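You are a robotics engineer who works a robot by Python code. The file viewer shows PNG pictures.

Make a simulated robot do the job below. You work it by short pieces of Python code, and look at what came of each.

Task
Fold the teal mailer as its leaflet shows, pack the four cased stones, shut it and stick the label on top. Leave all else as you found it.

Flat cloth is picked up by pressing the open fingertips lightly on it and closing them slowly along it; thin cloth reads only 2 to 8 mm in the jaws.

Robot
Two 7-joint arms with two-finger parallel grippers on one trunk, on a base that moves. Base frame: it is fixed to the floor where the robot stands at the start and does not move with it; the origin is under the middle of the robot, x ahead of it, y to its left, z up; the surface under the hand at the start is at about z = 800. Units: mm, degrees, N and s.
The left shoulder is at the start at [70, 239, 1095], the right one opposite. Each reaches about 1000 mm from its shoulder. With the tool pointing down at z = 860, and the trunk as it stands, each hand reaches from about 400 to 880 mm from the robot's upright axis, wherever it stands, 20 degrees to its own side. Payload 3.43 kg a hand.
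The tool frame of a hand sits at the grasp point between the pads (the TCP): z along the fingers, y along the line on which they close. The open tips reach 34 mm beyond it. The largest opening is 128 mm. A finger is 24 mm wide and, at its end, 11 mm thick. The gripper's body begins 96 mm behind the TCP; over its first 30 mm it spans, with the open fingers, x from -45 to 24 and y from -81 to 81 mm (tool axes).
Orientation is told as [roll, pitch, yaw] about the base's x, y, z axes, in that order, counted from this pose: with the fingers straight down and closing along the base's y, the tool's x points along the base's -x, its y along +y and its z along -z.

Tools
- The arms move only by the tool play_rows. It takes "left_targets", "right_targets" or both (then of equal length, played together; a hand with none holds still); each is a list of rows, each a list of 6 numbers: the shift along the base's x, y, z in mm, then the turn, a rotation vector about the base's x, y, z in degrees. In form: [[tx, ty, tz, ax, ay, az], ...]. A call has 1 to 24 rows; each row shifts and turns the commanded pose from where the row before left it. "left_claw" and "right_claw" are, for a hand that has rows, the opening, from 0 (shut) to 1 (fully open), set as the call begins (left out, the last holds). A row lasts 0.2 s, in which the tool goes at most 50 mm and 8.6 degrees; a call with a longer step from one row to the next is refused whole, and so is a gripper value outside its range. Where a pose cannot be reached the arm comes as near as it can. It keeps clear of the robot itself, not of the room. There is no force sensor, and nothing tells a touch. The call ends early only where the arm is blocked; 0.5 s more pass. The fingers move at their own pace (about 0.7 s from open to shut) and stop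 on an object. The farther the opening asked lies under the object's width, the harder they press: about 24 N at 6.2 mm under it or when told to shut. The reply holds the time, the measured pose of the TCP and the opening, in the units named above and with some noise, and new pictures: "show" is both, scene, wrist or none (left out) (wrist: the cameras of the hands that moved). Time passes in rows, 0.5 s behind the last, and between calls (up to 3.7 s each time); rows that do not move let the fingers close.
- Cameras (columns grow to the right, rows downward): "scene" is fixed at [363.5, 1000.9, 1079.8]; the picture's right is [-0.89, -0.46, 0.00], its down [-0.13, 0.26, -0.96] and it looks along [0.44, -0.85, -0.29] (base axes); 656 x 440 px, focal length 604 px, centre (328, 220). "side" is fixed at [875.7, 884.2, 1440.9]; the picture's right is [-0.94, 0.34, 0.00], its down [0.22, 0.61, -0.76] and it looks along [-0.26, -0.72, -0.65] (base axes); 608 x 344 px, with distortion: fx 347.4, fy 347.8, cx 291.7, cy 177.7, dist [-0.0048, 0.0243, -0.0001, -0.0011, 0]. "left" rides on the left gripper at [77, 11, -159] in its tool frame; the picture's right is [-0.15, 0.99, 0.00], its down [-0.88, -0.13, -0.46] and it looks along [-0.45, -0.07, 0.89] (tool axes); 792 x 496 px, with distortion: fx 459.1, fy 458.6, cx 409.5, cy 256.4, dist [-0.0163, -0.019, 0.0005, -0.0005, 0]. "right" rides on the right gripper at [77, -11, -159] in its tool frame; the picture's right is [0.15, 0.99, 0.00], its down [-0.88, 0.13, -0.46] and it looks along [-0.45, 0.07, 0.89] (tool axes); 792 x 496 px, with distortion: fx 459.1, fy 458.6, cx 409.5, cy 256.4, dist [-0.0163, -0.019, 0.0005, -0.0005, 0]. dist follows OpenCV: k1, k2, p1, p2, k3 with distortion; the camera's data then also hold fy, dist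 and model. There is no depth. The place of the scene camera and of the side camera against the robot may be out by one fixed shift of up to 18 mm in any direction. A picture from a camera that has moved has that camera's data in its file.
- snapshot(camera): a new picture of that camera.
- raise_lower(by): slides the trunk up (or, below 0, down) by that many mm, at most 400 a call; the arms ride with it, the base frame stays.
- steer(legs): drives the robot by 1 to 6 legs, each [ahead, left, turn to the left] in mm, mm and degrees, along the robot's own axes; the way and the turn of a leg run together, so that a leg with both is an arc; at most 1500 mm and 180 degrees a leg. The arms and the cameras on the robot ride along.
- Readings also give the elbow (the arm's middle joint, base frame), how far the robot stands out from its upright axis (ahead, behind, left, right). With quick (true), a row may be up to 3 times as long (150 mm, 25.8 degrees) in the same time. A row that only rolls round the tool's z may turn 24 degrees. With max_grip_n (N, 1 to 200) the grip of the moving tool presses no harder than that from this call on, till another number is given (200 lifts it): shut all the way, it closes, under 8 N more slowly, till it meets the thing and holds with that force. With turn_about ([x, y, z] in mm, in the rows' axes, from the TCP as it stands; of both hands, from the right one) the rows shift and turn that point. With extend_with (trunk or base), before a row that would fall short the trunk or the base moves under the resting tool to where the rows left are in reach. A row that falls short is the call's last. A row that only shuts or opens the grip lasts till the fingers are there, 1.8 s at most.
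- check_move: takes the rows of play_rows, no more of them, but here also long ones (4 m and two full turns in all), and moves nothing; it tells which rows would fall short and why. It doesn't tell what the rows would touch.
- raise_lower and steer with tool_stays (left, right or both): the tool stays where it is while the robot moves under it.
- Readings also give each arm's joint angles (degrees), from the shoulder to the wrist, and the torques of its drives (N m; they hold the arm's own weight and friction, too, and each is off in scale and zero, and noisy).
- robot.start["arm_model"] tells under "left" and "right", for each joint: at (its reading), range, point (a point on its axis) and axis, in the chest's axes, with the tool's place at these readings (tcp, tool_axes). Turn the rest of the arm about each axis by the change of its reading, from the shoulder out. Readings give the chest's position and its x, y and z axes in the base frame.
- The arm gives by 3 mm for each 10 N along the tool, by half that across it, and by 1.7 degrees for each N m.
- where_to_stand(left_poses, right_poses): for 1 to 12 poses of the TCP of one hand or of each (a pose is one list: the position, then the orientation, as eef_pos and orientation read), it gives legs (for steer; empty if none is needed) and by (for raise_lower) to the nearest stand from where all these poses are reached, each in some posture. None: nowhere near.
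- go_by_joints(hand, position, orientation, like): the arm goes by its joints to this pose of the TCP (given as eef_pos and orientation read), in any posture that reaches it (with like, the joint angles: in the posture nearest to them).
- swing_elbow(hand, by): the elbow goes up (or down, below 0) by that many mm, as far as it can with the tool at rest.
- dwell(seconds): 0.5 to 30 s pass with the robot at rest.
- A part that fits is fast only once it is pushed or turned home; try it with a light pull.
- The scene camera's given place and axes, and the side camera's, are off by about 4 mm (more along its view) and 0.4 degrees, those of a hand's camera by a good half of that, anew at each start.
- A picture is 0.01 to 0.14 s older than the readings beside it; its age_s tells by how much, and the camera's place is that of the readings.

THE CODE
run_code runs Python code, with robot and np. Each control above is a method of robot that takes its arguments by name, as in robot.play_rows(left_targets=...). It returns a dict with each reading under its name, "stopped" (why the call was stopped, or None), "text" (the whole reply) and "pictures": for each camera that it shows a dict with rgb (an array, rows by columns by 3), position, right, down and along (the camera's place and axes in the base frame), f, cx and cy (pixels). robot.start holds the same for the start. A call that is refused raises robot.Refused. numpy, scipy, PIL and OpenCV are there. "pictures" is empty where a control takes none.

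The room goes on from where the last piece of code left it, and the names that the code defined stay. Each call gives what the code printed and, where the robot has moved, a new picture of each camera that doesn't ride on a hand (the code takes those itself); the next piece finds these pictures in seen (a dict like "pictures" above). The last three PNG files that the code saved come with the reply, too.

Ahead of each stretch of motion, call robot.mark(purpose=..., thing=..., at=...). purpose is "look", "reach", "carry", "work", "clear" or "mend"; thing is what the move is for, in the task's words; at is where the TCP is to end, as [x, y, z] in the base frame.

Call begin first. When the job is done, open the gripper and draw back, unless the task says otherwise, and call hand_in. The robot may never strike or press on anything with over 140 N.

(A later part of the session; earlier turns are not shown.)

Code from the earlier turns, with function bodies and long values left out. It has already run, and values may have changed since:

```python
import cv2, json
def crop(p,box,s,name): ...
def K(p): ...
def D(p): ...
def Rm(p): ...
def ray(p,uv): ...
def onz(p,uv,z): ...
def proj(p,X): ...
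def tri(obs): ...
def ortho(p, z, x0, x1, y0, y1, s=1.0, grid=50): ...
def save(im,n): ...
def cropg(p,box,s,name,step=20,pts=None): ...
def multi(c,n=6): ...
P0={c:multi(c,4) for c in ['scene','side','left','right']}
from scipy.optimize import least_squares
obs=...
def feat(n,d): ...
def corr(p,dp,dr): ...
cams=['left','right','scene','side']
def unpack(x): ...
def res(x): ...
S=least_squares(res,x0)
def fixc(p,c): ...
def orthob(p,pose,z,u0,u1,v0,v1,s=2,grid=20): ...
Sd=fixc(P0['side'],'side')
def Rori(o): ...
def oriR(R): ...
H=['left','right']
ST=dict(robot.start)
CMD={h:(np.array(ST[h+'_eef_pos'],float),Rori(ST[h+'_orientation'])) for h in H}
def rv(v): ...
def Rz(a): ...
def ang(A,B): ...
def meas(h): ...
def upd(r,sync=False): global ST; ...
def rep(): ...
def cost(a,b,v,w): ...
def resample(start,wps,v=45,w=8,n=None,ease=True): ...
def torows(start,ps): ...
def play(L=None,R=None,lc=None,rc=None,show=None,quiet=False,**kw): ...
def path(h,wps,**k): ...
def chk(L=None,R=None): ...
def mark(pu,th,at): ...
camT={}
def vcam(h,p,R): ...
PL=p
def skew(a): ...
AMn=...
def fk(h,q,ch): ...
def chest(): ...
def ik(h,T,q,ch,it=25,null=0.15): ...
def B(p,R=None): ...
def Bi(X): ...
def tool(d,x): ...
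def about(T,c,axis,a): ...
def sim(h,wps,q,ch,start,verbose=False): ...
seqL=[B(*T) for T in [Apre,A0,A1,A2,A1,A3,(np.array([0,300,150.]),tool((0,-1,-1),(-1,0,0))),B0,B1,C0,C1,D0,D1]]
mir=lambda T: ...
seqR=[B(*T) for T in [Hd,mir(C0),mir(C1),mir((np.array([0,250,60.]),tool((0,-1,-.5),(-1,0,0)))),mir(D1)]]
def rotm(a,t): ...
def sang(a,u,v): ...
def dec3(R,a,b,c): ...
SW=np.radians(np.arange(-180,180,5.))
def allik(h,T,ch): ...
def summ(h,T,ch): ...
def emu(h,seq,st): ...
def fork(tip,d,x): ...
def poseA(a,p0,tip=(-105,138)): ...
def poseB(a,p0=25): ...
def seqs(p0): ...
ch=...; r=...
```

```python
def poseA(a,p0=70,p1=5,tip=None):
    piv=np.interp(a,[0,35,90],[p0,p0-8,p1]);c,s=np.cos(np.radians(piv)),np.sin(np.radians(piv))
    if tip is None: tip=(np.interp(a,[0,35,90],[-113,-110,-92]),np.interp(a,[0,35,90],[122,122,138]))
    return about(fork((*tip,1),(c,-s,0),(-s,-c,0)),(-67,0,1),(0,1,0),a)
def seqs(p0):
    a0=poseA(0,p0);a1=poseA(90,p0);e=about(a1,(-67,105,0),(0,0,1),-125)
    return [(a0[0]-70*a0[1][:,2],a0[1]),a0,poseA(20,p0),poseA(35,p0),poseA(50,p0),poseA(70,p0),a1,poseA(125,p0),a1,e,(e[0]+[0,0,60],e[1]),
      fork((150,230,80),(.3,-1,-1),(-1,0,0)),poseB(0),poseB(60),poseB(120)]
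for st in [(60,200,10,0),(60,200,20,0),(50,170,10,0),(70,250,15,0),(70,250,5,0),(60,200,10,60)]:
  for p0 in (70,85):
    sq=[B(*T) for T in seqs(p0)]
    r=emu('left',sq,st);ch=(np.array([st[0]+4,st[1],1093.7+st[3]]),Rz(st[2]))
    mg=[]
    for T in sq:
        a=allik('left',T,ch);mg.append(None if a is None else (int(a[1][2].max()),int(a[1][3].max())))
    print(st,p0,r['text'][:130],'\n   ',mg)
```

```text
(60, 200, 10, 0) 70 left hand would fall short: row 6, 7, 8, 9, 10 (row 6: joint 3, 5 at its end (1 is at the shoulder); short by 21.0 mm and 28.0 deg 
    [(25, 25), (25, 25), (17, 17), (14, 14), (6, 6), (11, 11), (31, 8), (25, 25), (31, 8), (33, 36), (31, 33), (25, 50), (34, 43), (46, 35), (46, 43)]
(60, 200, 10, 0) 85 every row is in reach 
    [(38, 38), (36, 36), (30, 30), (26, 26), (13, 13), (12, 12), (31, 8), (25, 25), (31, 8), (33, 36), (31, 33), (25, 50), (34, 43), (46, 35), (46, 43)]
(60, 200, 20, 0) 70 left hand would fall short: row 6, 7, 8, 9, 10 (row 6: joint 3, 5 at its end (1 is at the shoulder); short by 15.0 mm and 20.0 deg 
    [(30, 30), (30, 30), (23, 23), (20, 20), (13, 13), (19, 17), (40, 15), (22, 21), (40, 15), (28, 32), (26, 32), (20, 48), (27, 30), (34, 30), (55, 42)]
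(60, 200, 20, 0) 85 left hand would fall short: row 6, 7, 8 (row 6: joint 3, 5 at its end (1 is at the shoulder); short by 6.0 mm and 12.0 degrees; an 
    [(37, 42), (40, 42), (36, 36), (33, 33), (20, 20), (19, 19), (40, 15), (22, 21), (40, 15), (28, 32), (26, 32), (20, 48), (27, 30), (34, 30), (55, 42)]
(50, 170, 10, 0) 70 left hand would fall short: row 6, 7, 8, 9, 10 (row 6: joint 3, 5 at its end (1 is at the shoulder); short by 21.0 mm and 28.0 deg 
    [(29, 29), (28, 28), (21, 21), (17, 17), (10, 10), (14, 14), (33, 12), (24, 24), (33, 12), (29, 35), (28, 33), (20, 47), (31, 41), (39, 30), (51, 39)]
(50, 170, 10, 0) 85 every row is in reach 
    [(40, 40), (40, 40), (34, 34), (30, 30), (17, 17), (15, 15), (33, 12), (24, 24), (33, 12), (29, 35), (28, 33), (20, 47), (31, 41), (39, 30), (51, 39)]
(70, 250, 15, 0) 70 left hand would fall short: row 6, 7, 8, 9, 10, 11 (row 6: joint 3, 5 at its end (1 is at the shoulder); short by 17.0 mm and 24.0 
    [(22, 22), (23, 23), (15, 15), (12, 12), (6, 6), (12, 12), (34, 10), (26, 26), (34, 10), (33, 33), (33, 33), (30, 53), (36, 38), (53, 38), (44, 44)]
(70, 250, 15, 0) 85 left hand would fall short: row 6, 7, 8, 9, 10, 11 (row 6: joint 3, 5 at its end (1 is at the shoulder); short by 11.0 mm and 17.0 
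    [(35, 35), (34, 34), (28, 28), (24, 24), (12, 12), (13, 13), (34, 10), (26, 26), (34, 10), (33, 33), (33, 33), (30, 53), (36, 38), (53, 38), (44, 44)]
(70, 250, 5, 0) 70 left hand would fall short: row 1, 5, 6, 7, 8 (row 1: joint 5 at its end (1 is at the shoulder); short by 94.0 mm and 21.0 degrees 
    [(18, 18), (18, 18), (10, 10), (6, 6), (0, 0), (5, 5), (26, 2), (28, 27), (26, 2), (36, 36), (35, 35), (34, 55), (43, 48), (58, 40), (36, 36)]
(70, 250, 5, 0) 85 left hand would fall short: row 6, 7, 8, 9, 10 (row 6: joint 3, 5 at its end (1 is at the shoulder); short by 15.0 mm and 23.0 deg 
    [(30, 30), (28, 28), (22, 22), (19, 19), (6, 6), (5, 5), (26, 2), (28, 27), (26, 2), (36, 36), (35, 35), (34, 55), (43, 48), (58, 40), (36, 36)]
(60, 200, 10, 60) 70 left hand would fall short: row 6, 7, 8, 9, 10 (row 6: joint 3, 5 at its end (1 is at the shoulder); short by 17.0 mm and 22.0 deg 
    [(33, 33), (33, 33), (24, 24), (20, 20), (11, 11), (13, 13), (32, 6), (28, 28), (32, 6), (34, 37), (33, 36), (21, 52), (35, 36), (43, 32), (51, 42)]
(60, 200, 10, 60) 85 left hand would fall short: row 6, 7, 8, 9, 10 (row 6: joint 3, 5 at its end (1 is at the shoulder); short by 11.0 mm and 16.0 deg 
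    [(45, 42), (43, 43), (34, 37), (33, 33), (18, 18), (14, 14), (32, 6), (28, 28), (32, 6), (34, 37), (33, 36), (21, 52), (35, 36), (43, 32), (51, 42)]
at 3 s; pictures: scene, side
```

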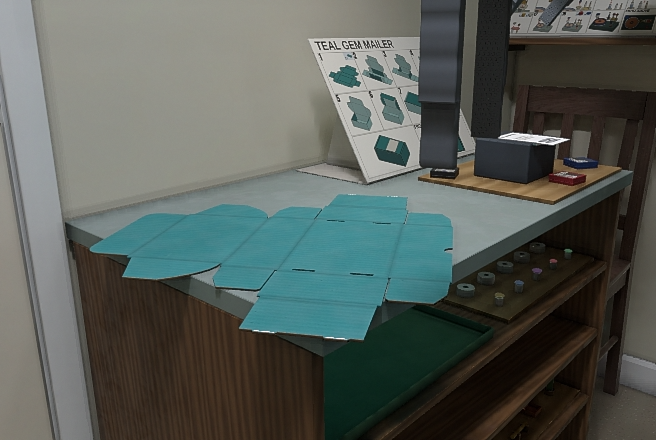

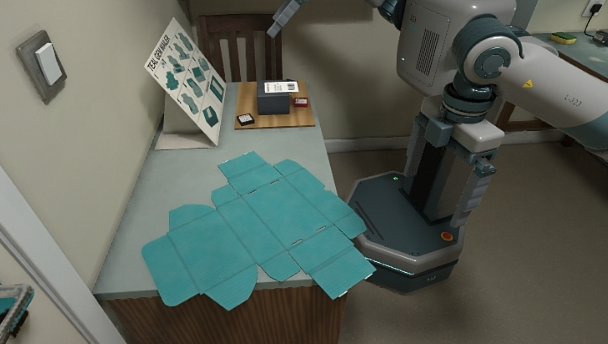

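```python
def gboxes(op,h):
    o=op/2;cy=11 if h=='left' else -11
    fb=[]
    for s in (1,-1):
        for z0,z1,t in [(-20,34,11.5),(-96,-20,17)]:
            fb.append(((-12,12),tuple(sorted((s*o,s*(o+t)))),(z0,z1)))
    body=[((-45,24),(-81,81),(-126,-96)),((-55,40),(-60,60),(-165,-126)),((-48,48),(-48,48),(-290,-165)),((55,98),(cy-22,cy+22),(-190,-148))]
    return fb,body
def boxpts(b,st=6):
    g=[np.linspace(a,c,max(2,int((c-a)/st)+1)) for a,c in b];G=np.stack(np.meshgrid(*g,indexing='ij'),-1).reshape(-1,3)
    m=np.zeros(len(G),bool)
    for k in range(3): m|=(G[:,k]==b[k][0])|(G[:,k]==b[k][1])
    return G[m]
def drawpoly(im,p,box,s,X,col=(255,0,0),closed=True):
    uv=(proj(p,X)+.5-box[:2])*s;cv2.polylines(im,[np.round(uv*4).astype('i4')],closed,col,1,cv2.LINE_AA,2)
def drawgrip(im,p,box,s,T,op,h):
    f,b=gboxes(op,h)
    for bx in f+b:
        for z in bx[2]: drawpoly(im,p,box,s,np.array([[bx[0][i],bx[1][j],z] for i,j in[(0,0),(0,1),(1,1),(1,0)]])@T[1].T+T[0])
        for x in bx[0]: drawpoly(im,p,box,s,np.array([[x,bx[1][i],bx[2][j]] for i,j in[(0,0),(0,1),(1,1),(1,0)]])@T[1].T+T[0])
box=(190,0,290,130);a=cropg(Sd,box,6,None);a2=a.copy();drawgrip(a2,Sd,box,6,(np.array(robot.start['right_eef_pos']),Rori(robot.start['right_orientation'])),128,'right')
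box=(400,80,520,240);b=cropg(Sd,box,4.875,None);drawgrip(b,Sd,box,4.875,meas('left'),128,'left')
save(np.hstack([a2,b]),'a.png')
box=(160,130,300,260);a=cropg(P0['right'],(130,140,300,330),4,'b.png',pts=None)
T=(np.array(robot.start['right_eef_pos']),Rori(robot.start['right_orientation']))
for h in H:
    T=(np.array(robot.start[h+'_eef_pos']),Rori(robot.start[h+'_orientation']))
    print(h,proj(P0[h],np.array([[x,y,34] for y in(-64,64) for x in (12,-12)])@T[1].T+T[0]).tolist())
```

```text
left [[264.61355613779244, 206.76834344564114], [279.33501982939447, 254.1208042514344], [553.7933161646215, 165.33176724860022], [554.1686662440632, 216.66075804707256]]
right [[267.7269310726896, 174.66226423528283], [267.44579186326223, 225.3477062350014], [555.2481986860043, 214.03131223561408], [540.8483700118913, 260.80016161093846]]
at 3 s; pictures: a.png, b.png
```

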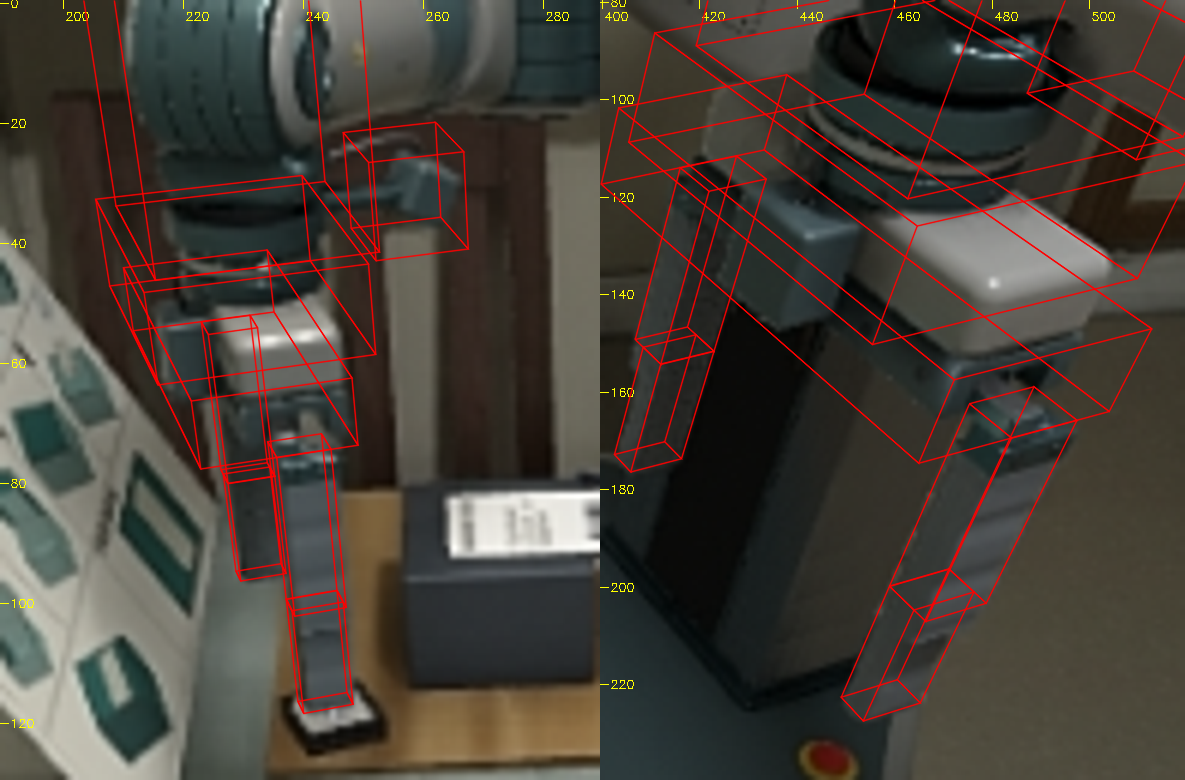

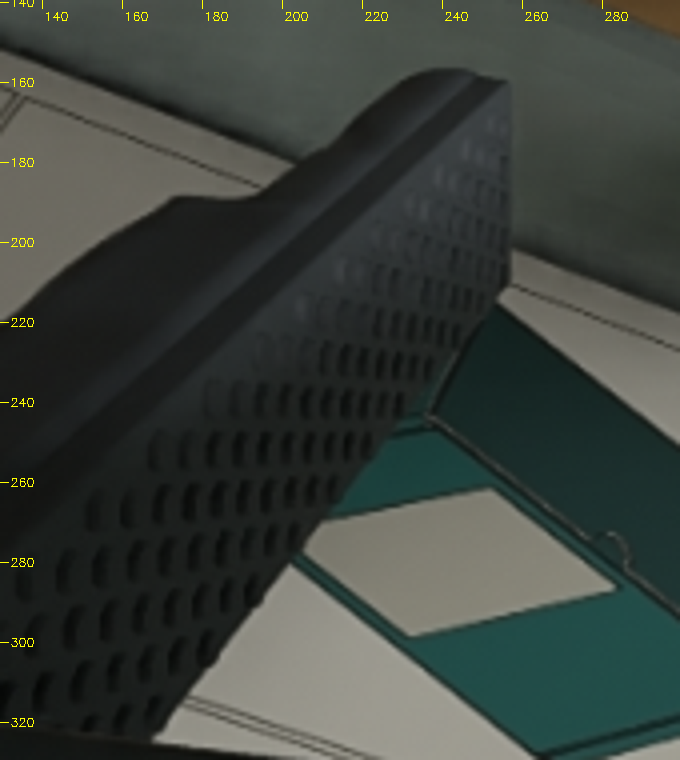

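```python
def bright(p,g=0.55):
    q=dict(p);q['rgb']=(255*(p['rgb']/255.)**g).astype('u1');return q
tiles=[]
for h,cs in dict(left=[(268,228),(555,190),(81,425),(214,412),(571,373),(726,354)],right=[(255,185),(545,224),(69,346),(229,367),(595,408),(730,421)]).items():
    tiles.append(np.hstack([cropg(bright(P0[h]),(u-25,v-35,u+25,v+35),5,None,10) for u,v in cs]))
save(np.vstack(tiles),'a.png')
cropg(PL,(690,0,792,70),8,'b.png',10)
```

```text
at 3 s; pictures: a.png, b.png
```

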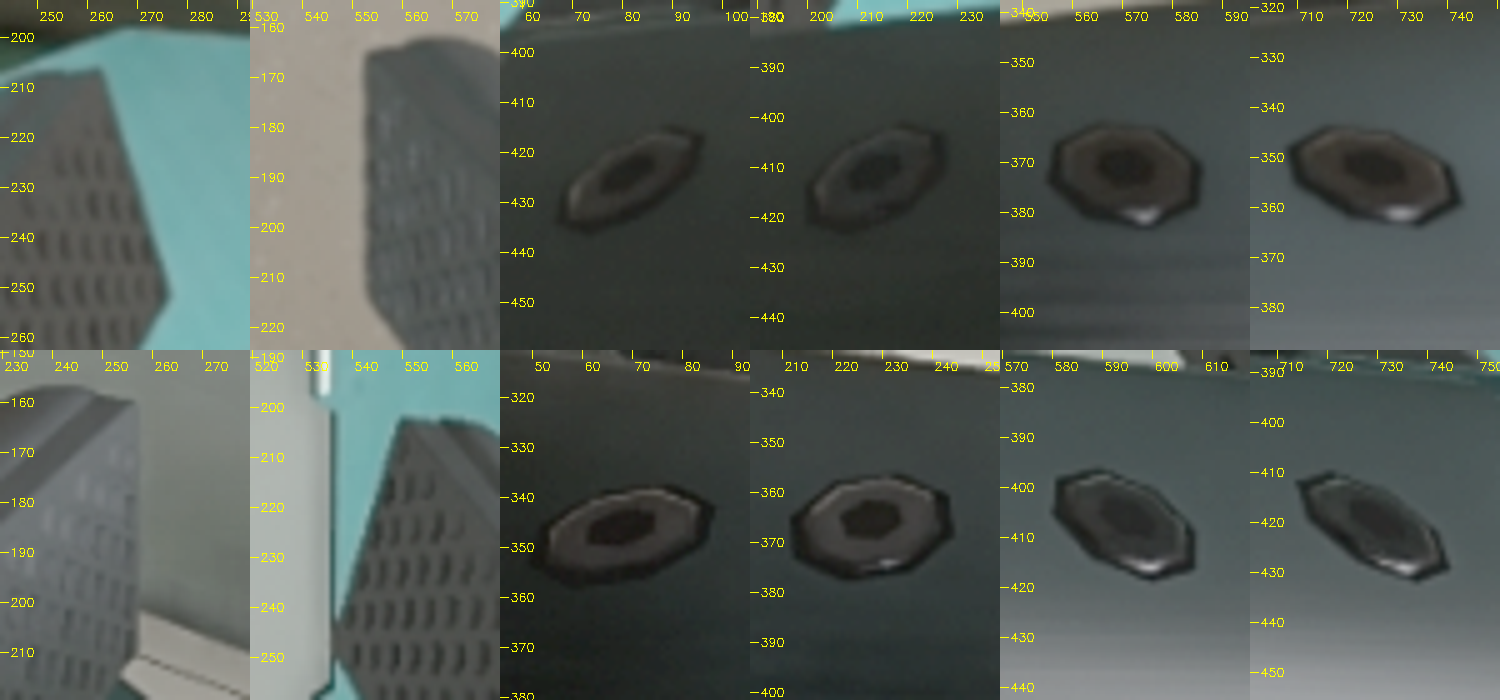

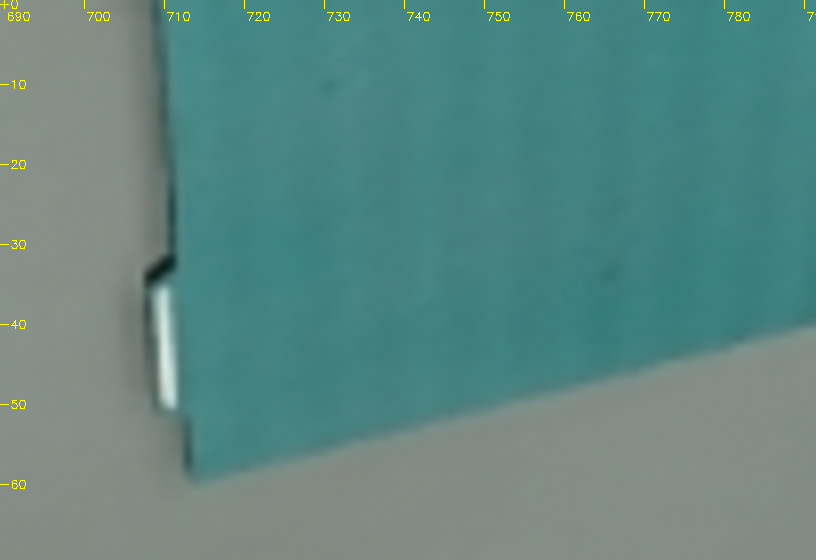

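```python
tips=dict(left=[(262.8,206.2),(276.3,251.5),(552.7,165.0),(553.2,214.3)],right=[(257.2,160.0),(257.2,209.8),(550.0,202.2),(536.6,245.5)])
scr=dict(left=[(81.3,424.2),(213.6,410.2),(570.5,371),(725.8,352.6)],right=[(68.2,345.6),(227.8,365.2),(595.0,406.8),(729.5,420.2)])
T0={h:(np.array(robot.start[h+'_eef_pos']),Rori(robot.start[h+'_orientation'])) for h in H}
def hcorr(p,T,e): return corr(p,T[1]@e[:3],T[1]@e[3:])
TPL=meas('right')
def res2(x,sp=2.3,sr=.25):
    pose=x[:4];d=x[4:16];sh=x[16:19];E=x[19:43].reshape(4,6);g=x[43:];r=[]
    a=np.radians(pose[3]);R2=np.array([[np.cos(a),-np.sin(a)],[np.sin(a),np.cos(a)]])
    W=lambda n:[*(pose[:2]+R2@feat(n,d)),pose[2]]
    Q={}
    for i,c in enumerate(cams):
        q=hcorr(P0[c],T0[c],E[i]) if i<2 else corr(P0[c],E[i,:3]+sh,E[i,3:]);Q[c]=q
        r+=list(((proj(q,[W(n) for n in obs[c]])-np.array(list(obs[c].values())))/0.5).ravel())
    ql=hcorr(PL,TPL,E[1]);r+=list((proj(ql,[W('iRB')])[0]-[713.3,59.8])/1.0)
    for h in H:
        tp=np.array([[xx,y,g[1]] for y in(-g[2],g[2]) for xx in (g[0],-g[0])])
        sc=np.array([[g[3],y,g[4]] for y in(-g[5],-g[6],g[6],g[5])])
        r+=list(((proj(Q[h],np.vstack([tp,sc])@T0[h][1].T+T0[h][0])-np.array(tips[h]+scr[h]))/0.7).ravel())
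    r+=[(g[0]-12)/.5,(g[1]-34)/.5,(g[2]-64)/.3]
    r+=list(sh/10)
    for i in range(4): r+=list(E[i,:3]/(3 if i>1 else sp))+list(E[i,3:]/(.35 if i>1 else sr))
    return np.array(r)
for sp,sr in [(2.3,.25),(3,1.5)]:
    S2=least_squares(lambda x:res2(x,sp,sr),np.r_[S.x[:19],np.zeros(24),12,34,64,24,-105,55,30])
    print('cost',S2.cost,S2.x[:4],S2.x[4:16],S2.x[16:19],S2.x[43:]);print(np.round(S2.x[19:43].reshape(4,6),2).tolist());print(res2(S2.x,sp,sr)[84:118])
```

```text
cost 29.60684926361881 [682.3 310.1 801.5  15.4] [  60.7  259.2   67.5  182.5   35.1  101.5 -139.2   11.  -121.4  167.4
  239.7  161.5] [-7.   5.2 -8.1] [  11.4   33.7   64.6   22.4 -104.2   53.5   29.4]
[[-0.79, 0.94, -1.89, 0.12, 0.11, -0.13], [-5.47, 3.03, -1.03, -0.17, -0.13, -0.35], [-0.58, -0.76, 0.34, 0.28, -0.17, -0.33], [-0.05, 1.23, -1.07, 0.28, -0.22, 0.07]]
[ 0.8 -2.2  0.3 -0.4  0.8 -1.  -0.   0.3 -0.3 -0.6 -0.  -0.6 -0.   0.7
  0.3  0.3 -0.4  0.1  0.5  0.1  0.4 -0.5  0.3 -0.2 -0.3  2.7 -0.4  0.7
  0.   0.4 -0.2 -0.9  0.3 -0.8]
cost 25.979386307813932 [682.1 310.1 801.5  15.4] [  60.6  259.2   67.5  182.5   35.1  101.5 -139.1   11.  -121.4  167.4
  239.6  161.5] [-7.2  5.  -8.2] [  11.4   33.7   64.5   21.9 -103.8   53.8   29.6]
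[[-0.96, 1.04, -1.84, 0.15, 0.16, -0.14], [-5.65, 2.9, -0.95, -0.2, -0.1, -0.39], [-0.52, -0.87, 0.33, 0.28, -0.17, -0.31], [-0.13, 1.32, -1.07, 0.28, -0.22, 0.08]]
[ 0.6 -2.   0.2 -0.4  0.7 -1.  -0.1  0.4 -0.3 -0.6  0.  -0.8 -0.1  0.6
  0.3  0.4 -0.4  0.2  0.4 -0.1  0.3 -0.7  0.3 -0.1 -0.4  2.7 -0.4  0.7
  0.2  0.3 -0.1 -0.9  0.2 -0.7]
at 3 s; pictures: none, as the robot has not moved
```

```python
S2=least_squares(res2,S2.x);E_=S2.x[19:43].reshape(4,6);SH=S2.x[16:19]
ZT=800.;BOX=[np.array([682.3,310.1,ZT]),Rz(15.4)]
def fixc(p,c):
    i=cams.index(c)
    if i>1: return corr(p,E_[i,:3]+SH,E_[i,3:])
    R=Rm(p).T@camT[c][1]   # tool axes
    return corr(p,R@E_[i,:3],R@E_[i,3:])
def shot(c,n=3): return fixc(multi(c,n),c)
ear=[(70,105),(70,163),(74,167.5),(121.5,167.5),(135.5,142),(137,105)]
wing=[(143,97),(146,115),(153,130),(165,143),(180,153),(200,161.5),(240,161.5),(263,97)]
PN={'base':(None,None,None,[(-67,-108),(-67,108),(67,108),(67,-108)]),
'F':('base',(-67,0),(0,1,0),[(-67,-105),(-139.2,-105),(-139.2,-11),(-136,-10),(-128,-4),(-128,4),(-136,10),(-139.2,11),(-139.2,105),(-67,105)]),
'K':('base',(67,0),(0,-1,0),[(67,-105),(141,-105),(141,105),(67,105)]),
'lid':('K',(141,0),(0,-1,0),[(141,-98),(270,-98),(270,98),(141,98)]),
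'T':('lid',(270,0),(0,-1,0),[(270,-93),(318,-92),(331,-86),(337,-73),(337,73),(331,86),(318,92),(270,93)])}
for sn,s in (('L',1),('R',-1)):
    PN['eF'+sn]=('F',(0,105*s),(s,0,0),[(-u,s*v) for u,v in ear]);PN['eK'+sn]=('K',(0,105*s),(s,0,0),[(u,s*v) for u,v in ear])
    PN['w'+sn]=('lid',(0,97*s),(s,0,0),[(u,s*v) for u,v in wing])
    PN['o'+sn]=('base',(0,108*s),(s,0,0),[(-67.5,108*s),(-67.5,181.5*s),(67.5,181.5*s),(67.5,108*s)])
    PN['s'+sn]=('o'+sn,(0,181.5*s),(s,0,0),[(-64,181.5*s),(-64,188.3*s),(64,188.3*s),(64,181.5*s)])
    PN['i'+sn]=('s'+sn,(0,188.3*s),(s,0,0),[(-64,188.3*s),(-60.7,259.2*s),(60.7,259.2*s),(64,188.3*s)])
def ptf(A):
    T={'base':(np.zeros(3),np.eye(3))}
    for n,(par,c,ax,_) in PN.items():
        if par is None: continue
        Q=rv(np.array(ax)*A.get(n,0));c=np.array([*c,1.]);t,R=T[par];T[n]=(t+R@(c-Q@c),R@Q)
    return T
def ppt(A,n,uv,h=0):
    t,R=ptf(A)[n];return t+R@np.array([*uv,1.+h])
def polys(A):
    T=ptf(A);return {n:np.array([[*q,1.] for q in PN[n][3]])@T[n][1].T+T[n][0] for n in PN}
from matplotlib.path import Path as MP
PS={}
for n in PN:
    q=np.array(PN[n][3],float);G=np.stack(np.meshgrid(np.arange(q[:,0].min(),q[:,0].max(),5),np.arange(q[:,1].min(),q[:,1].max(),5)),-1).reshape(-1,2)
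    e=np.vstack([np.linspace(a,b,max(2,int(np.linalg.norm(a-b)/3))) for a,b in zip(q,np.roll(q,1,0))])
    G=np.vstack([G[MP(q).contains_points(G)],e]);PS[n]=np.c_[G,np.ones(len(G))]
def gboxes(op,h):
    o=op/2;cy=11 if h=='left' else -11;fb=[]
    for s in (1,-1):
        for z0,z1,t in [(-12,34,11),(-96,-12,17)]: fb.append(((-12,12),tuple(sorted((s*o,s*(o+t)))),(z0,z1)))
    return fb,[((-24,24),(-81,81),(-135,-96)),((-45,0),(-25,25),(-135,-96)),((-44,44),(-44,44),(-195,-135)),((-55,55),(-55,55),(-290,-195)),((40,95),(cy-18,cy+18),(-185,-148))]
def sdbox(X,b):
    b=np.array(b,float);q=np.abs(X-b.mean(1))-(b[:,1]-b[:,0])/2
    return np.linalg.norm(np.maximum(q,0),axis=1)+np.minimum(q.max(1),0)
TABLE=(np.array([594.,550.,ZT]),Rz(-15.2))
def clear(T,op,h,A,thr=8):
    # T in box frame
    f,b=gboxes(op,h);out={};TT=ptf(A)
    for n in PN:
        X=(PS[n]@TT[n][1].T+TT[n][0]-T[0])@T[1]
        for lab,bs in (('f',f),('B',b)):
            d=min(sdbox(X,k).min() for k in bs)
            if d<(thr if lab=='f' else thr+7): out[lab+':'+n]=round(float(d),1)
    Tw=B(*T)
    for lab,bs in (('f',f),('B',b)):
        X=(np.vstack([boxpts(k,8) for k in bs])@Tw[1].T+Tw[0]-TABLE[0])@TABLE[1]
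        d=sdbox(X,((0,545),(-945,0),(-800,0))).min()
        if d<(thr if lab=='f' else thr+12): out[lab+':table']=round(float(d),1)
    return out
def gg(TL,opl,TR,opr):
    X=np.vstack([boxpts(k,10) for k in sum(gboxes(opl,'left'),[])])@TL[1].T+TL[0];X=(X-TR[0])@TR[1]
    return round(float(min(sdbox(X,k).min() for k in sum(gboxes(opr,'right'),[]))))
def bar(tip,yaw,tilt,s=1):
    y,t=np.radians([yaw,tilt]);d=(np.sin(y)*np.cos(t),-s*np.cos(y)*np.cos(t),-np.sin(t))
    return fork(tip,d,(-np.cos(y),-s*np.sin(y),0))
def touch(T,A,n,op=0,gap=0.75):
    # slide pose along panel normal so that the fingertip just touches the outer face
    t,R=ptf(A)[n];nn=R[:,2];c=np.array([[x,y,34] for x in(-11.5,11.5) for y in(-op/2-10,op/2+10)])@T[1].T+T[0]
    return (T[0]-nn*(((c-t)@nn).max()-1+gap),T[1])
def wallF(a):
    f=lambda xs,ys:np.interp(a,xs,ys);A={'F':a}
    T=bar(ppt(A,'F',(-67-f([0,40],[63,56]),f([0,25,60],[91,88,72]))),f([0,90],[5,15]),f([0,30,90],[0,3,25]))
    return touch(T,A,'F')
def wallK(a):
    f=lambda xs,ys:np.interp(a,xs,ys);A={'K':a}
    T=bar(ppt(A,'K',(67+f([0,35,90],[155,140,58]),f([0,12,40,90],[133,125,80,72]))),f([0,35,60,85],[32,25,8,-6]),f([0,30,60,90,115],[18,12,8,15,25]))
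    return touch(T,A,'K')
def hold(u,v,lean,press,yaw=0):
    l=np.radians(lean);T=fork((u,v,1.5+11.5*np.sin(l)),(np.sin(l),0,-np.cos(l)),(-1,0,0));return (T[0]-[0,0,press],T[1])
st=(65,210,12,0);ch=(np.array([st[0]+4,st[1],1093.7]),Rz(st[2]))
def mg(h,T,ch):
    a=allik(h,B(*T),ch);return None if a is None else (int(a[1][2].max()),int(a[1][3].max()))
sq=[]
for a in (0,15,30,60,90,115):
    T=wallF(a);sq.append(T);print('F',a,clear(T,0,'left',{'F':a}),mg('left',T,ch),gg(T,0,hold(5,-35,20,0),80))
for a in (0,12,25,40,60,75,90,115):
    T=wallK(a);sq.append(T);print('K',a,clear(T,0,'left',{'F':90,'K':a}),mg('left',T,ch))
print(clear(hold(5,-35,20,0),80,'right',{'F':115}),clear(hold(5,-35,35,0),80,'right',{'F':90,'K':120}),mg('right',hold(5,-35,20,0),ch))
sq=[(sq[0][0]+[-10,70,-5],sq[0][1])]+sq
print(emu('left',[B(*T) for T in sq],st)['text']);print(emu('right',[B(*hold(5,-35,20,-100)),B(*hold(5,-35,20,0)),B(*hold(5,-35,35,0))],st)['text'])
```

```text
Traceback (most recent call last):
  File "code17", line 33, in <module>
    from matplotlib.path import Path as MP
ModuleNotFoundError: No module named 'matplotlib'
at 3 s; pictures: none, as the robot has not moved
```

```python
PS={}
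for n in PN:
    q=np.array(PN[n][3],float);G=np.stack(np.meshgrid(np.arange(q[:,0].min(),q[:,0].max(),5),np.arange(q[:,1].min(),q[:,1].max(),5)),-1).reshape(-1,2)
    e=np.vstack([np.linspace(a,b,max(2,int(np.linalg.norm(a-b)/3))) for a,b in zip(q,np.roll(q,1,0))])
    G=np.vstack([G[[cv2.pointPolygonTest(q.astype('f4'),(float(a),float(b)),False)>=0 for a,b in G]],e]);PS[n]=np.c_[G,np.ones(len(G))]
def gboxes(op,h):
    o=op/2;cy=11 if h=='left' else -11;fb=[]
    for s in (1,-1):
        for z0,z1,t in [(-12,34,11),(-96,-12,17)]: fb.append(((-12,12),tuple(sorted((s*o,s*(o+t)))),(z0,z1)))
    return fb,[((-24,24),(-81,81),(-135,-96)),((-45,0),(-25,25),(-135,-96)),((-44,44),(-44,44),(-195,-135)),((-55,55),(-55,55),(-290,-195)),((40,95),(cy-18,cy+18),(-185,-148))]
def sdbox(X,b):
    b=np.array(b,float);q=np.abs(X-b.mean(1))-(b[:,1]-b[:,0])/2
    return np.linalg.norm(np.maximum(q,0),axis=1)+np.minimum(q.max(1),0)
TABLE=(np.array([594.,550.,ZT]),Rz(-15.2))
def clear(T,op,h,A,thr=8):
    f,b=gboxes(op,h);out={};TT=ptf(A)
    for n in PN:
        X=(PS[n]@TT[n][1].T+TT[n][0]-T[0])@T[1]
        for lab,bs in (('f',f),('B',b)):
            d=min(sdbox(X,k).min() for k in bs)
            if d<(thr if lab=='f' else thr+7): out[lab+':'+n]=round(float(d),1)
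    Tw=B(*T)
    for lab,bs in (('f',f),('B',b)):
        X=(np.vstack([boxpts(k,8) for k in bs])@Tw[1].T+Tw[0]-TABLE[0])@TABLE[1]
        d=sdbox(X,((0,545),(-945,0),(-800,0))).min()
        if d<(thr if lab=='f' else thr+12): out[lab+':table']=round(float(d),1)
    return out
def gg(TL,opl,TR,opr):
    X=np.vstack([boxpts(k,10) for k in sum(gboxes(opl,'left'),[])])@TL[1].T+TL[0];X=(X-TR[0])@TR[1]
    return round(float(min(sdbox(X,k).min() for k in sum(gboxes(opr,'right'),[]))))
def bar(tip,yaw,tilt,s=1):
    y,t=np.radians([yaw,tilt]);d=(np.sin(y)*np.cos(t),-s*np.cos(y)*np.cos(t),-np.sin(t))
    return fork(tip,d,(-np.cos(y),-s*np.sin(y),0))
def touch(T,A,n,op=0,gap=0.75):
    t,R=ptf(A)[n];nn=R[:,2];c=np.array([[x,y,34] for x in(-11.5,11.5) for y in(-op/2-10,op/2+10)])@T[1].T+T[0]
    return (T[0]-nn*(((c-t)@nn).max()-1+gap),T[1])
def wallF(a):
    f=lambda xs,ys:np.interp(a,xs,ys);A={'F':a}
    T=bar(ppt(A,'F',(-67-f([0,40],[63,56]),f([0,25,60],[91,88,72]))),f([0,90],[5,15]),f([0,30,90],[0,3,25]))
    return touch(T,A,'F')
def wallK(a):
    f=lambda xs,ys:np.interp(a,xs,ys);A={'K':a}
    T=bar(ppt(A,'K',(67+f([0,35,90],[155,140,58]),f([0,12,40,90],[133,125,80,72]))),f([0,35,60,85],[32,25,8,-6]),f([0,30,60,90,115],[18,12,8,15,25]))
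    return touch(T,A,'K')
def hold(u,v,lean,press,yaw=0):
    l=np.radians(lean);T=fork((u,v,1.5+11.5*np.sin(l)),(np.sin(l),0,-np.cos(l)),(-1,0,0));return (T[0]-[0,0,press],T[1])
st=(65,210,12,0);ch=(np.array([st[0]+4,st[1],1093.7]),Rz(st[2]))
def mg(h,T,ch=None):
    a=allik(h,B(*T),ch or chest());return None if a is None else (int(a[1][2].max()),int(a[1][3].max()))
sq=[]
for a in (0,15,30,60,90,115):
    T=wallF(a);sq.append(T);print('F',a,clear(T,0,'left',{'F':a}),mg('left',T,ch),gg(T,0,hold(5,-35,20,0),80))
for a in (0,12,25,40,60,75,90,115):
    T=wallK(a);sq.append(T);print('K',a,clear(T,0,'left',{'F':90,'K':a}),mg('left',T,ch))
print(clear(hold(5,-35,20,0),80,'right',{'F':115}),clear(hold(5,-35,35,0),80,'right',{'F':90,'K':120}),mg('right',hold(5,-35,20,0),ch))
sq=[(sq[0][0]+[-10,70,-5],sq[0][1])]+sq
print(emu('left',[B(*T) for T in sq],st)['text']);print(emu('right',[B(*hold(5,-35,20,-100)),B(*hold(5,-35,20,0)),B(*hold(5,-35,35,0))],st)['text'])
```

```text
F 0 {'f:F': -0.2, 'f:eFL': -6.2, 'f:table': 0.4} (33, 33) 127
F 15 {'f:F': -0.0, 'f:eFL': -4.4, 'f:table': -1.2} (29, 29) 121
F 30 {'f:F': 0.5, 'f:eFL': -2.9, 'f:table': 5.8} (26, 26) 112
F 60 {'f:F': 0.5, 'f:eFL': 1.5} (19, 19) 80
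F 90 {'f:F': 1.3} (18, 18) 58
F 115 {'f:F': 0.5} (22, 22) 50
K 0 {'f:wL': -5.4, 'f:table': 7.0} (29, 55)
K 12 {'f:wL': -5.3} (29, 54)
K 25 {'f:lid': 0.2, 'f:wL': -7.8} (28, 54)
K 40 {'f:lid': -5.1, 'f:wL': -7.3} (27, 52)
K 60 {'f:lid': -2.7, 'f:wL': -8.2} (23, 47)
K 75 {'f:K': 3.6, 'f:lid': -0.6, 'f:eKL': 5.0, 'f:wL': -3.7} (21, 44)
K 90 {'f:K': 0.7, 'f:lid': 2.2, 'f:eKL': 3.8, 'f:wL': 3.0} (18, 41)
K 115 {'f:K': 0.7, 'f:lid': 7.7, 'f:eKL': 7.6} (23, 46)
{'f:base': 0.8, 'f:F': 6.1, 'f:table': 1.3} {'f:base': 1.8, 'f:table': 1.2} (34, 34)
every row is in reach
every row is in reach
at 3 s; pictures: scene, side
```

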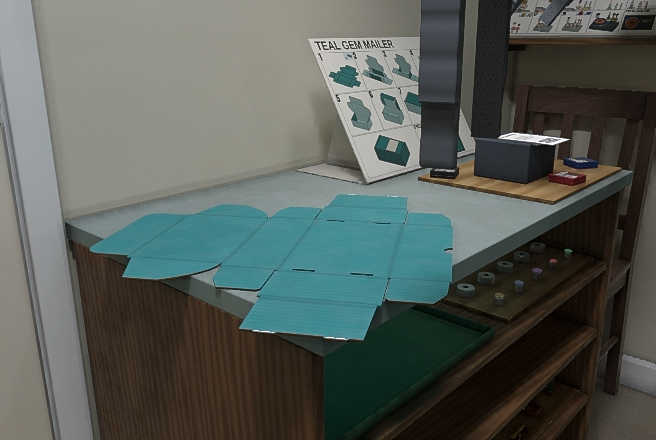

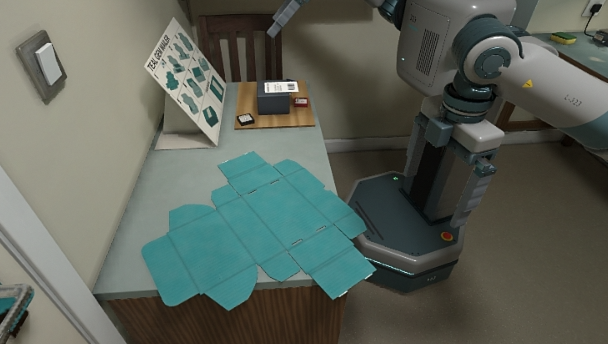

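```python
mark('reach','teal mailer',(665,180,1118))
r=upd(robot.steer(legs=[[88,198,12]]),sync=True);print(r['text']);
```

```text
clock: 5.1
left_eef_pos: [421.8, 831.8, 1020.4]
left_orientation: [-0.1, 0.1, 11.7]
left_opening: 127.8
left_joint angles: [91.2, 78.2, -64.8, 104.3, 97.2, -115.3, 27.8]
left_joint torques: [13.59, 0.64, 8.43, -0.65, -0.17, -0.04, -0.13]
left_elbow: [118.7, 883.2, 1110.3]
right_eef_pos: [624.8, 174.5, 1118.2]
right_orientation: [0.5, -41.0, -12.5]
right_opening: 127.9
right_joint angles: [128.1, 28.8, -96.9, 126.2, -92.7, 99.6, -63.5]
right_joint torques: [21.46, -1.7, 7.48, -5.86, -0.67, 0.23, 0.11]
right_elbow: [521.0, -128.7, 1332.0]
trunk travel left (down, up): [-575.0, 365.0]
robot x, y, heading: [68.7, 204.7, 11.8]
stands out: [597.0, 299.0, 727.0, 485.0]
chest position: [72.4, 207.6, 1094.1]
chest axes: [[0.9793, 0.2024, -0.0031], [-0.2024, 0.9793, -0.0011], [0.0028, 0.0017, 1.0]]
at 5 s; pictures: scene, side
```

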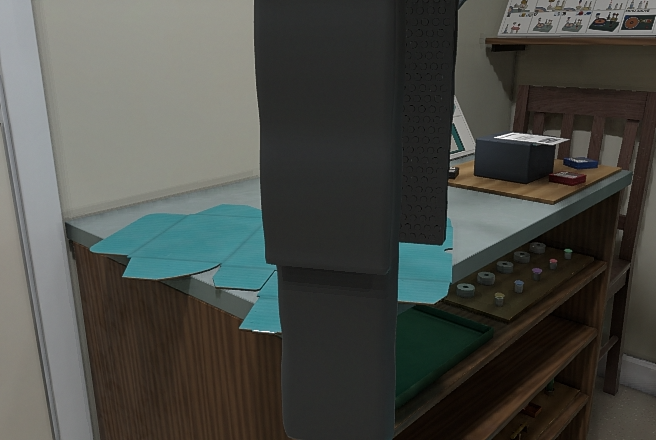

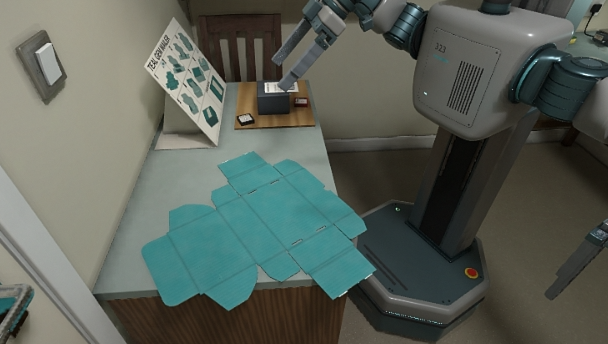

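```python
def wallF(a):
    f=lambda xs,ys:np.interp(a,xs,ys);A={'F':a}
    T=bar(ppt(A,'F',(-67-f([0,20,50],[68,66,56]),f([0,15,35,60],[98,97,88,72]))),f([0,90],[5,15]),f([0,35,90],[0,2,25]))
    return touch(T,A,'F')
F0=wallF(0);F0=(F0[0]+[0,0,-8],F0[1]);Fpre=(F0[0]-85*F0[1][:,2],F0[1])
pl=path('left',[B(*Fpre)]);pr=path('right',[B(*hold(5,-35,20,-70))],n=len(pl))
print(len(pl),[clear((Bi(T[0]),BOX[1].T@T[1]),60,'left',{},15) for T in pl]);chk(pl,pr)
mark('reach','teal mailer',pl[-1][0]);play(pl,pr,lc=0,rc=80)
pL=shot('left');pR=shot('right')
def overlay(p,A,box=None,s=1.5,names=None,grip=()):
    box=box or (0,0,p['rgb'].shape[1],p['rgb'].shape[0]);im=cropg(p,box,s,None,step=50 if s<2.5 else 20)
    for n,X in polys(A).items():
        if names is None or n in names:
            W=X@BOX[1].T+BOX[0];W=np.vstack([np.linspace(a,b,4,endpoint=False) for a,b in zip(W,np.roll(W,-1,0))])
            Cc=(W-p['position'])@Rm(p).T
            if (Cc[:,2]>20).all() and (np.hypot(Cc[:,0],Cc[:,1])/Cc[:,2]<1.6).all(): drawpoly(im,p,box,s,W)
    return im
save(overlay(pL,{}),'a.png');save(overlay(pR,{}),'b.png')
```

```text
13 [{}, {}, {}, {}, {}, {}, {}, {}, {}, {}, {}, {}, {}]
every row is in reach
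left [483.3 479.9 782.2] [-90.    0.   20.5] open 0.2 err [-1.3 -0.4 -0. ] 0.1 q [21, 63, -53, 109, 164, -42, -25]
right [684.9 275.1 907.1] [ -0.2 -19.8  15.1] open 80.3 err [-0.3  0.5 -0.3] 0.5 q [104, 25, -102, 110, -101, 78, -96]
at 8 s; pictures: scene, side, a.png, b.png
```

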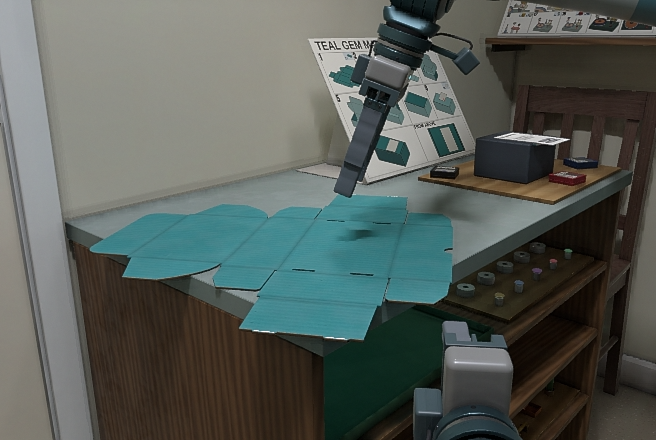

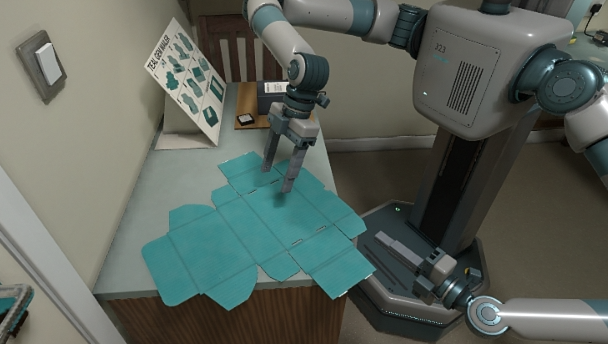

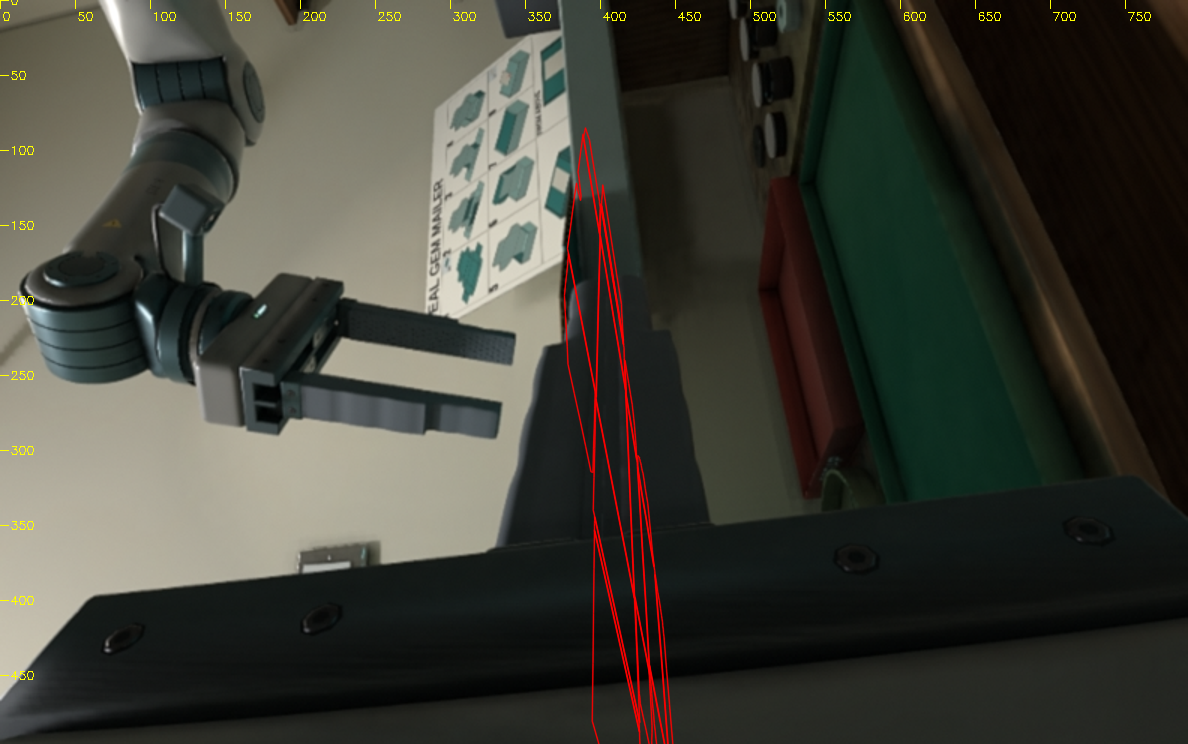

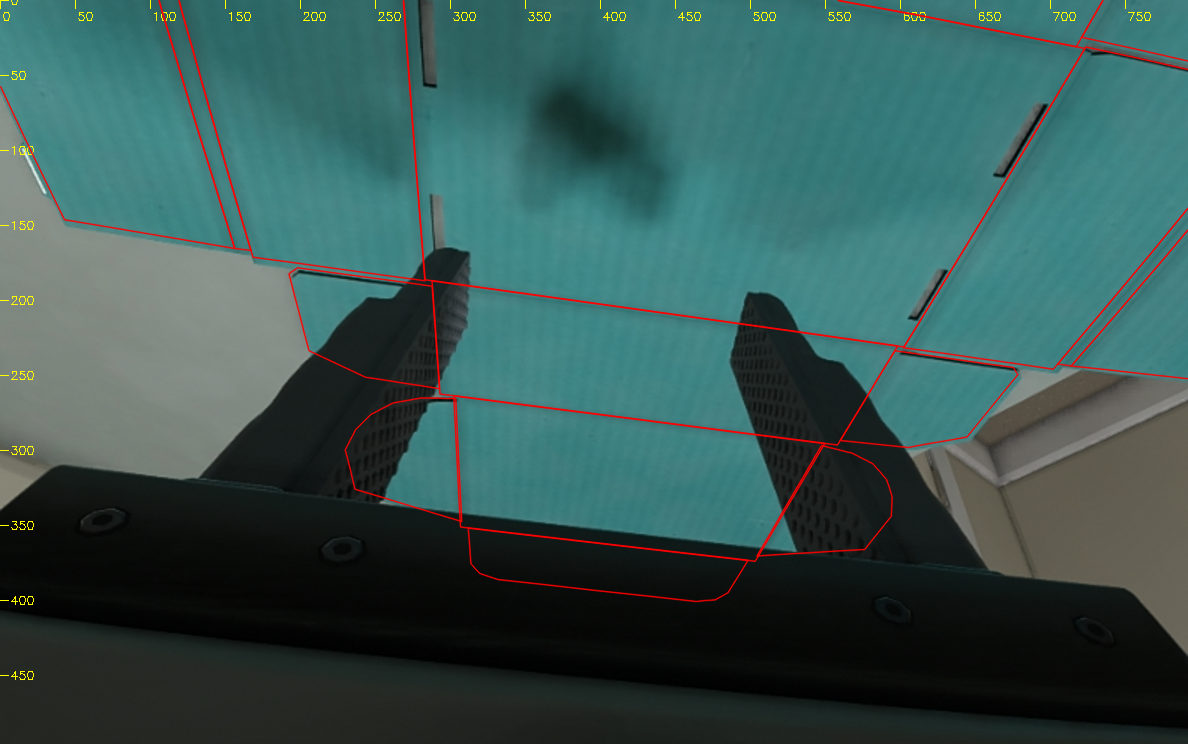

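```python
Sd=fixc(P0['side'],'side');l0=fixc(P0['left'],'left')
e=[onz(Sd,uv,800) for uv in [(326,145),(333,172)]]+[onz(l0,uv,800) for uv in [(0,214.5),(170,232)]]
print([ (TABLE[1].T@(x-TABLE[0]))[0].round(1) for x in e],[(TABLE[1].T@(onz(Sd,uv,800)-TABLE[0]))[1].round(1) for uv in [(300,279),(270,281),(150,289.5)]], (TABLE[1].T@(onz(l0,(414,347),800)-TABLE[0])))
print(ST['left_elbow'],summ('left',meas('left'),chest()))
plF=path('left',[B(*F0)]+[B(*wallF(a)) for a in range(0,116,5)],v=20,w=5);chk(L=plF)
for a in (0,10,20,30): print(clear(wallF(a),0,'left',{'F':a}))
mark('reach','teal mailer base',B(*hold(5,-35,20,4))[0])
pr=path('right',[B(*hold(5,-35,20,-5))],v=30)+resample(B(*hold(5,-35,20,-5)),[B(*hold(5,-35,20,4))],v=4)
play(R=pr);print(ST['right_joint torques'])
```

```text
[np.float64(1.8), np.float64(1.9), np.float64(4.4), np.float64(3.7)] [np.float64(-5.4), np.float64(-5.6), np.float64(-5.5)] [106.3  -7.8   0. ]
[110.4, 835.1, 896.3]  b2[-5,135] m36 [45, 66, -85, 108, 5, 42, 136] b3[-5,135] m36 [-1, 27, 4, 108, 114, -76, 17]
every row is in reach
{'f:F': -0.2, 'f:eFL': -3.9}
{'f:F': 0.0, 'f:eFL': -2.4}
{'f:F': -0.0, 'f:eFL': -1.6, 'f:table': 6.0}
{'f:F': 0.3, 'f:eFL': -2.0}
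left [482.9 479.6 782.4] [-90.    0.1  20.5] open 0.2 err [-1.7 -0.7  0.1] 0.1 q [21, 62, -53, 109, 164, -42, -25]
right [683.3 274.7 840. ] [  0.  -20.2  15.6] open 80.4 err [-1.9  0.1  6.6] 0.3 q [98, 24, -106, 110, -108, 74, -93]
[22.09, 0.36, 6.41, -1.72, 0.07, -0.3, 0.15]
at 10 s; pictures: scene, side
```

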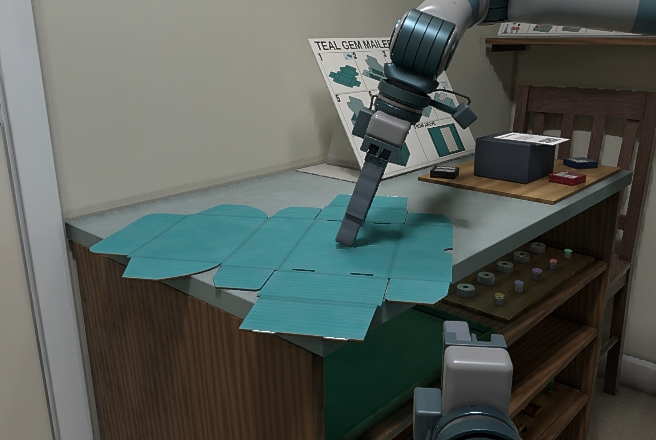

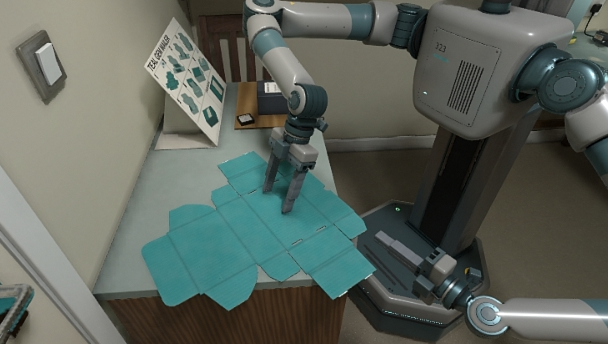

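```python
TABLE=(TABLE[0]+TABLE[1]@[3,-5,0],TABLE[1]);BOX[0][2]=801.
mark('work','front wall of the mailer',B(*wallF(115))[0])
pl=path('left',[B(*F0)],v=30)+resample(B(*F0),[B(*wallF(a)) for a in range(0,116,5)],v=14,w=5)
print(len(pl));play(L=pl)
pL=shot('left');pR=shot('right');pS=shot('scene');pD=shot('side')
A={'F':115}
save(np.hstack([overlay(pL,A,(150,0,650,400),1.5),overlay(pS,A,(260,160,460,360),3)]),'a.png')
```

```text
16
left [591.9 387.2 874.8] [-65.1   0.4  30.1] open 0.2 err [-2.  -4.1  1.9] 0.5 q [70, 56, -85, 124, 84, -22, 80]
right [685.8 273.9 839.2] [ -0.1 -20.4  15.2] open 80.3 err [ 0.6 -0.7  5.8] 0.5 q [98, 24, -106, 110, -108, 74, -93]
at 14 s; pictures: scene, side, a.png
```

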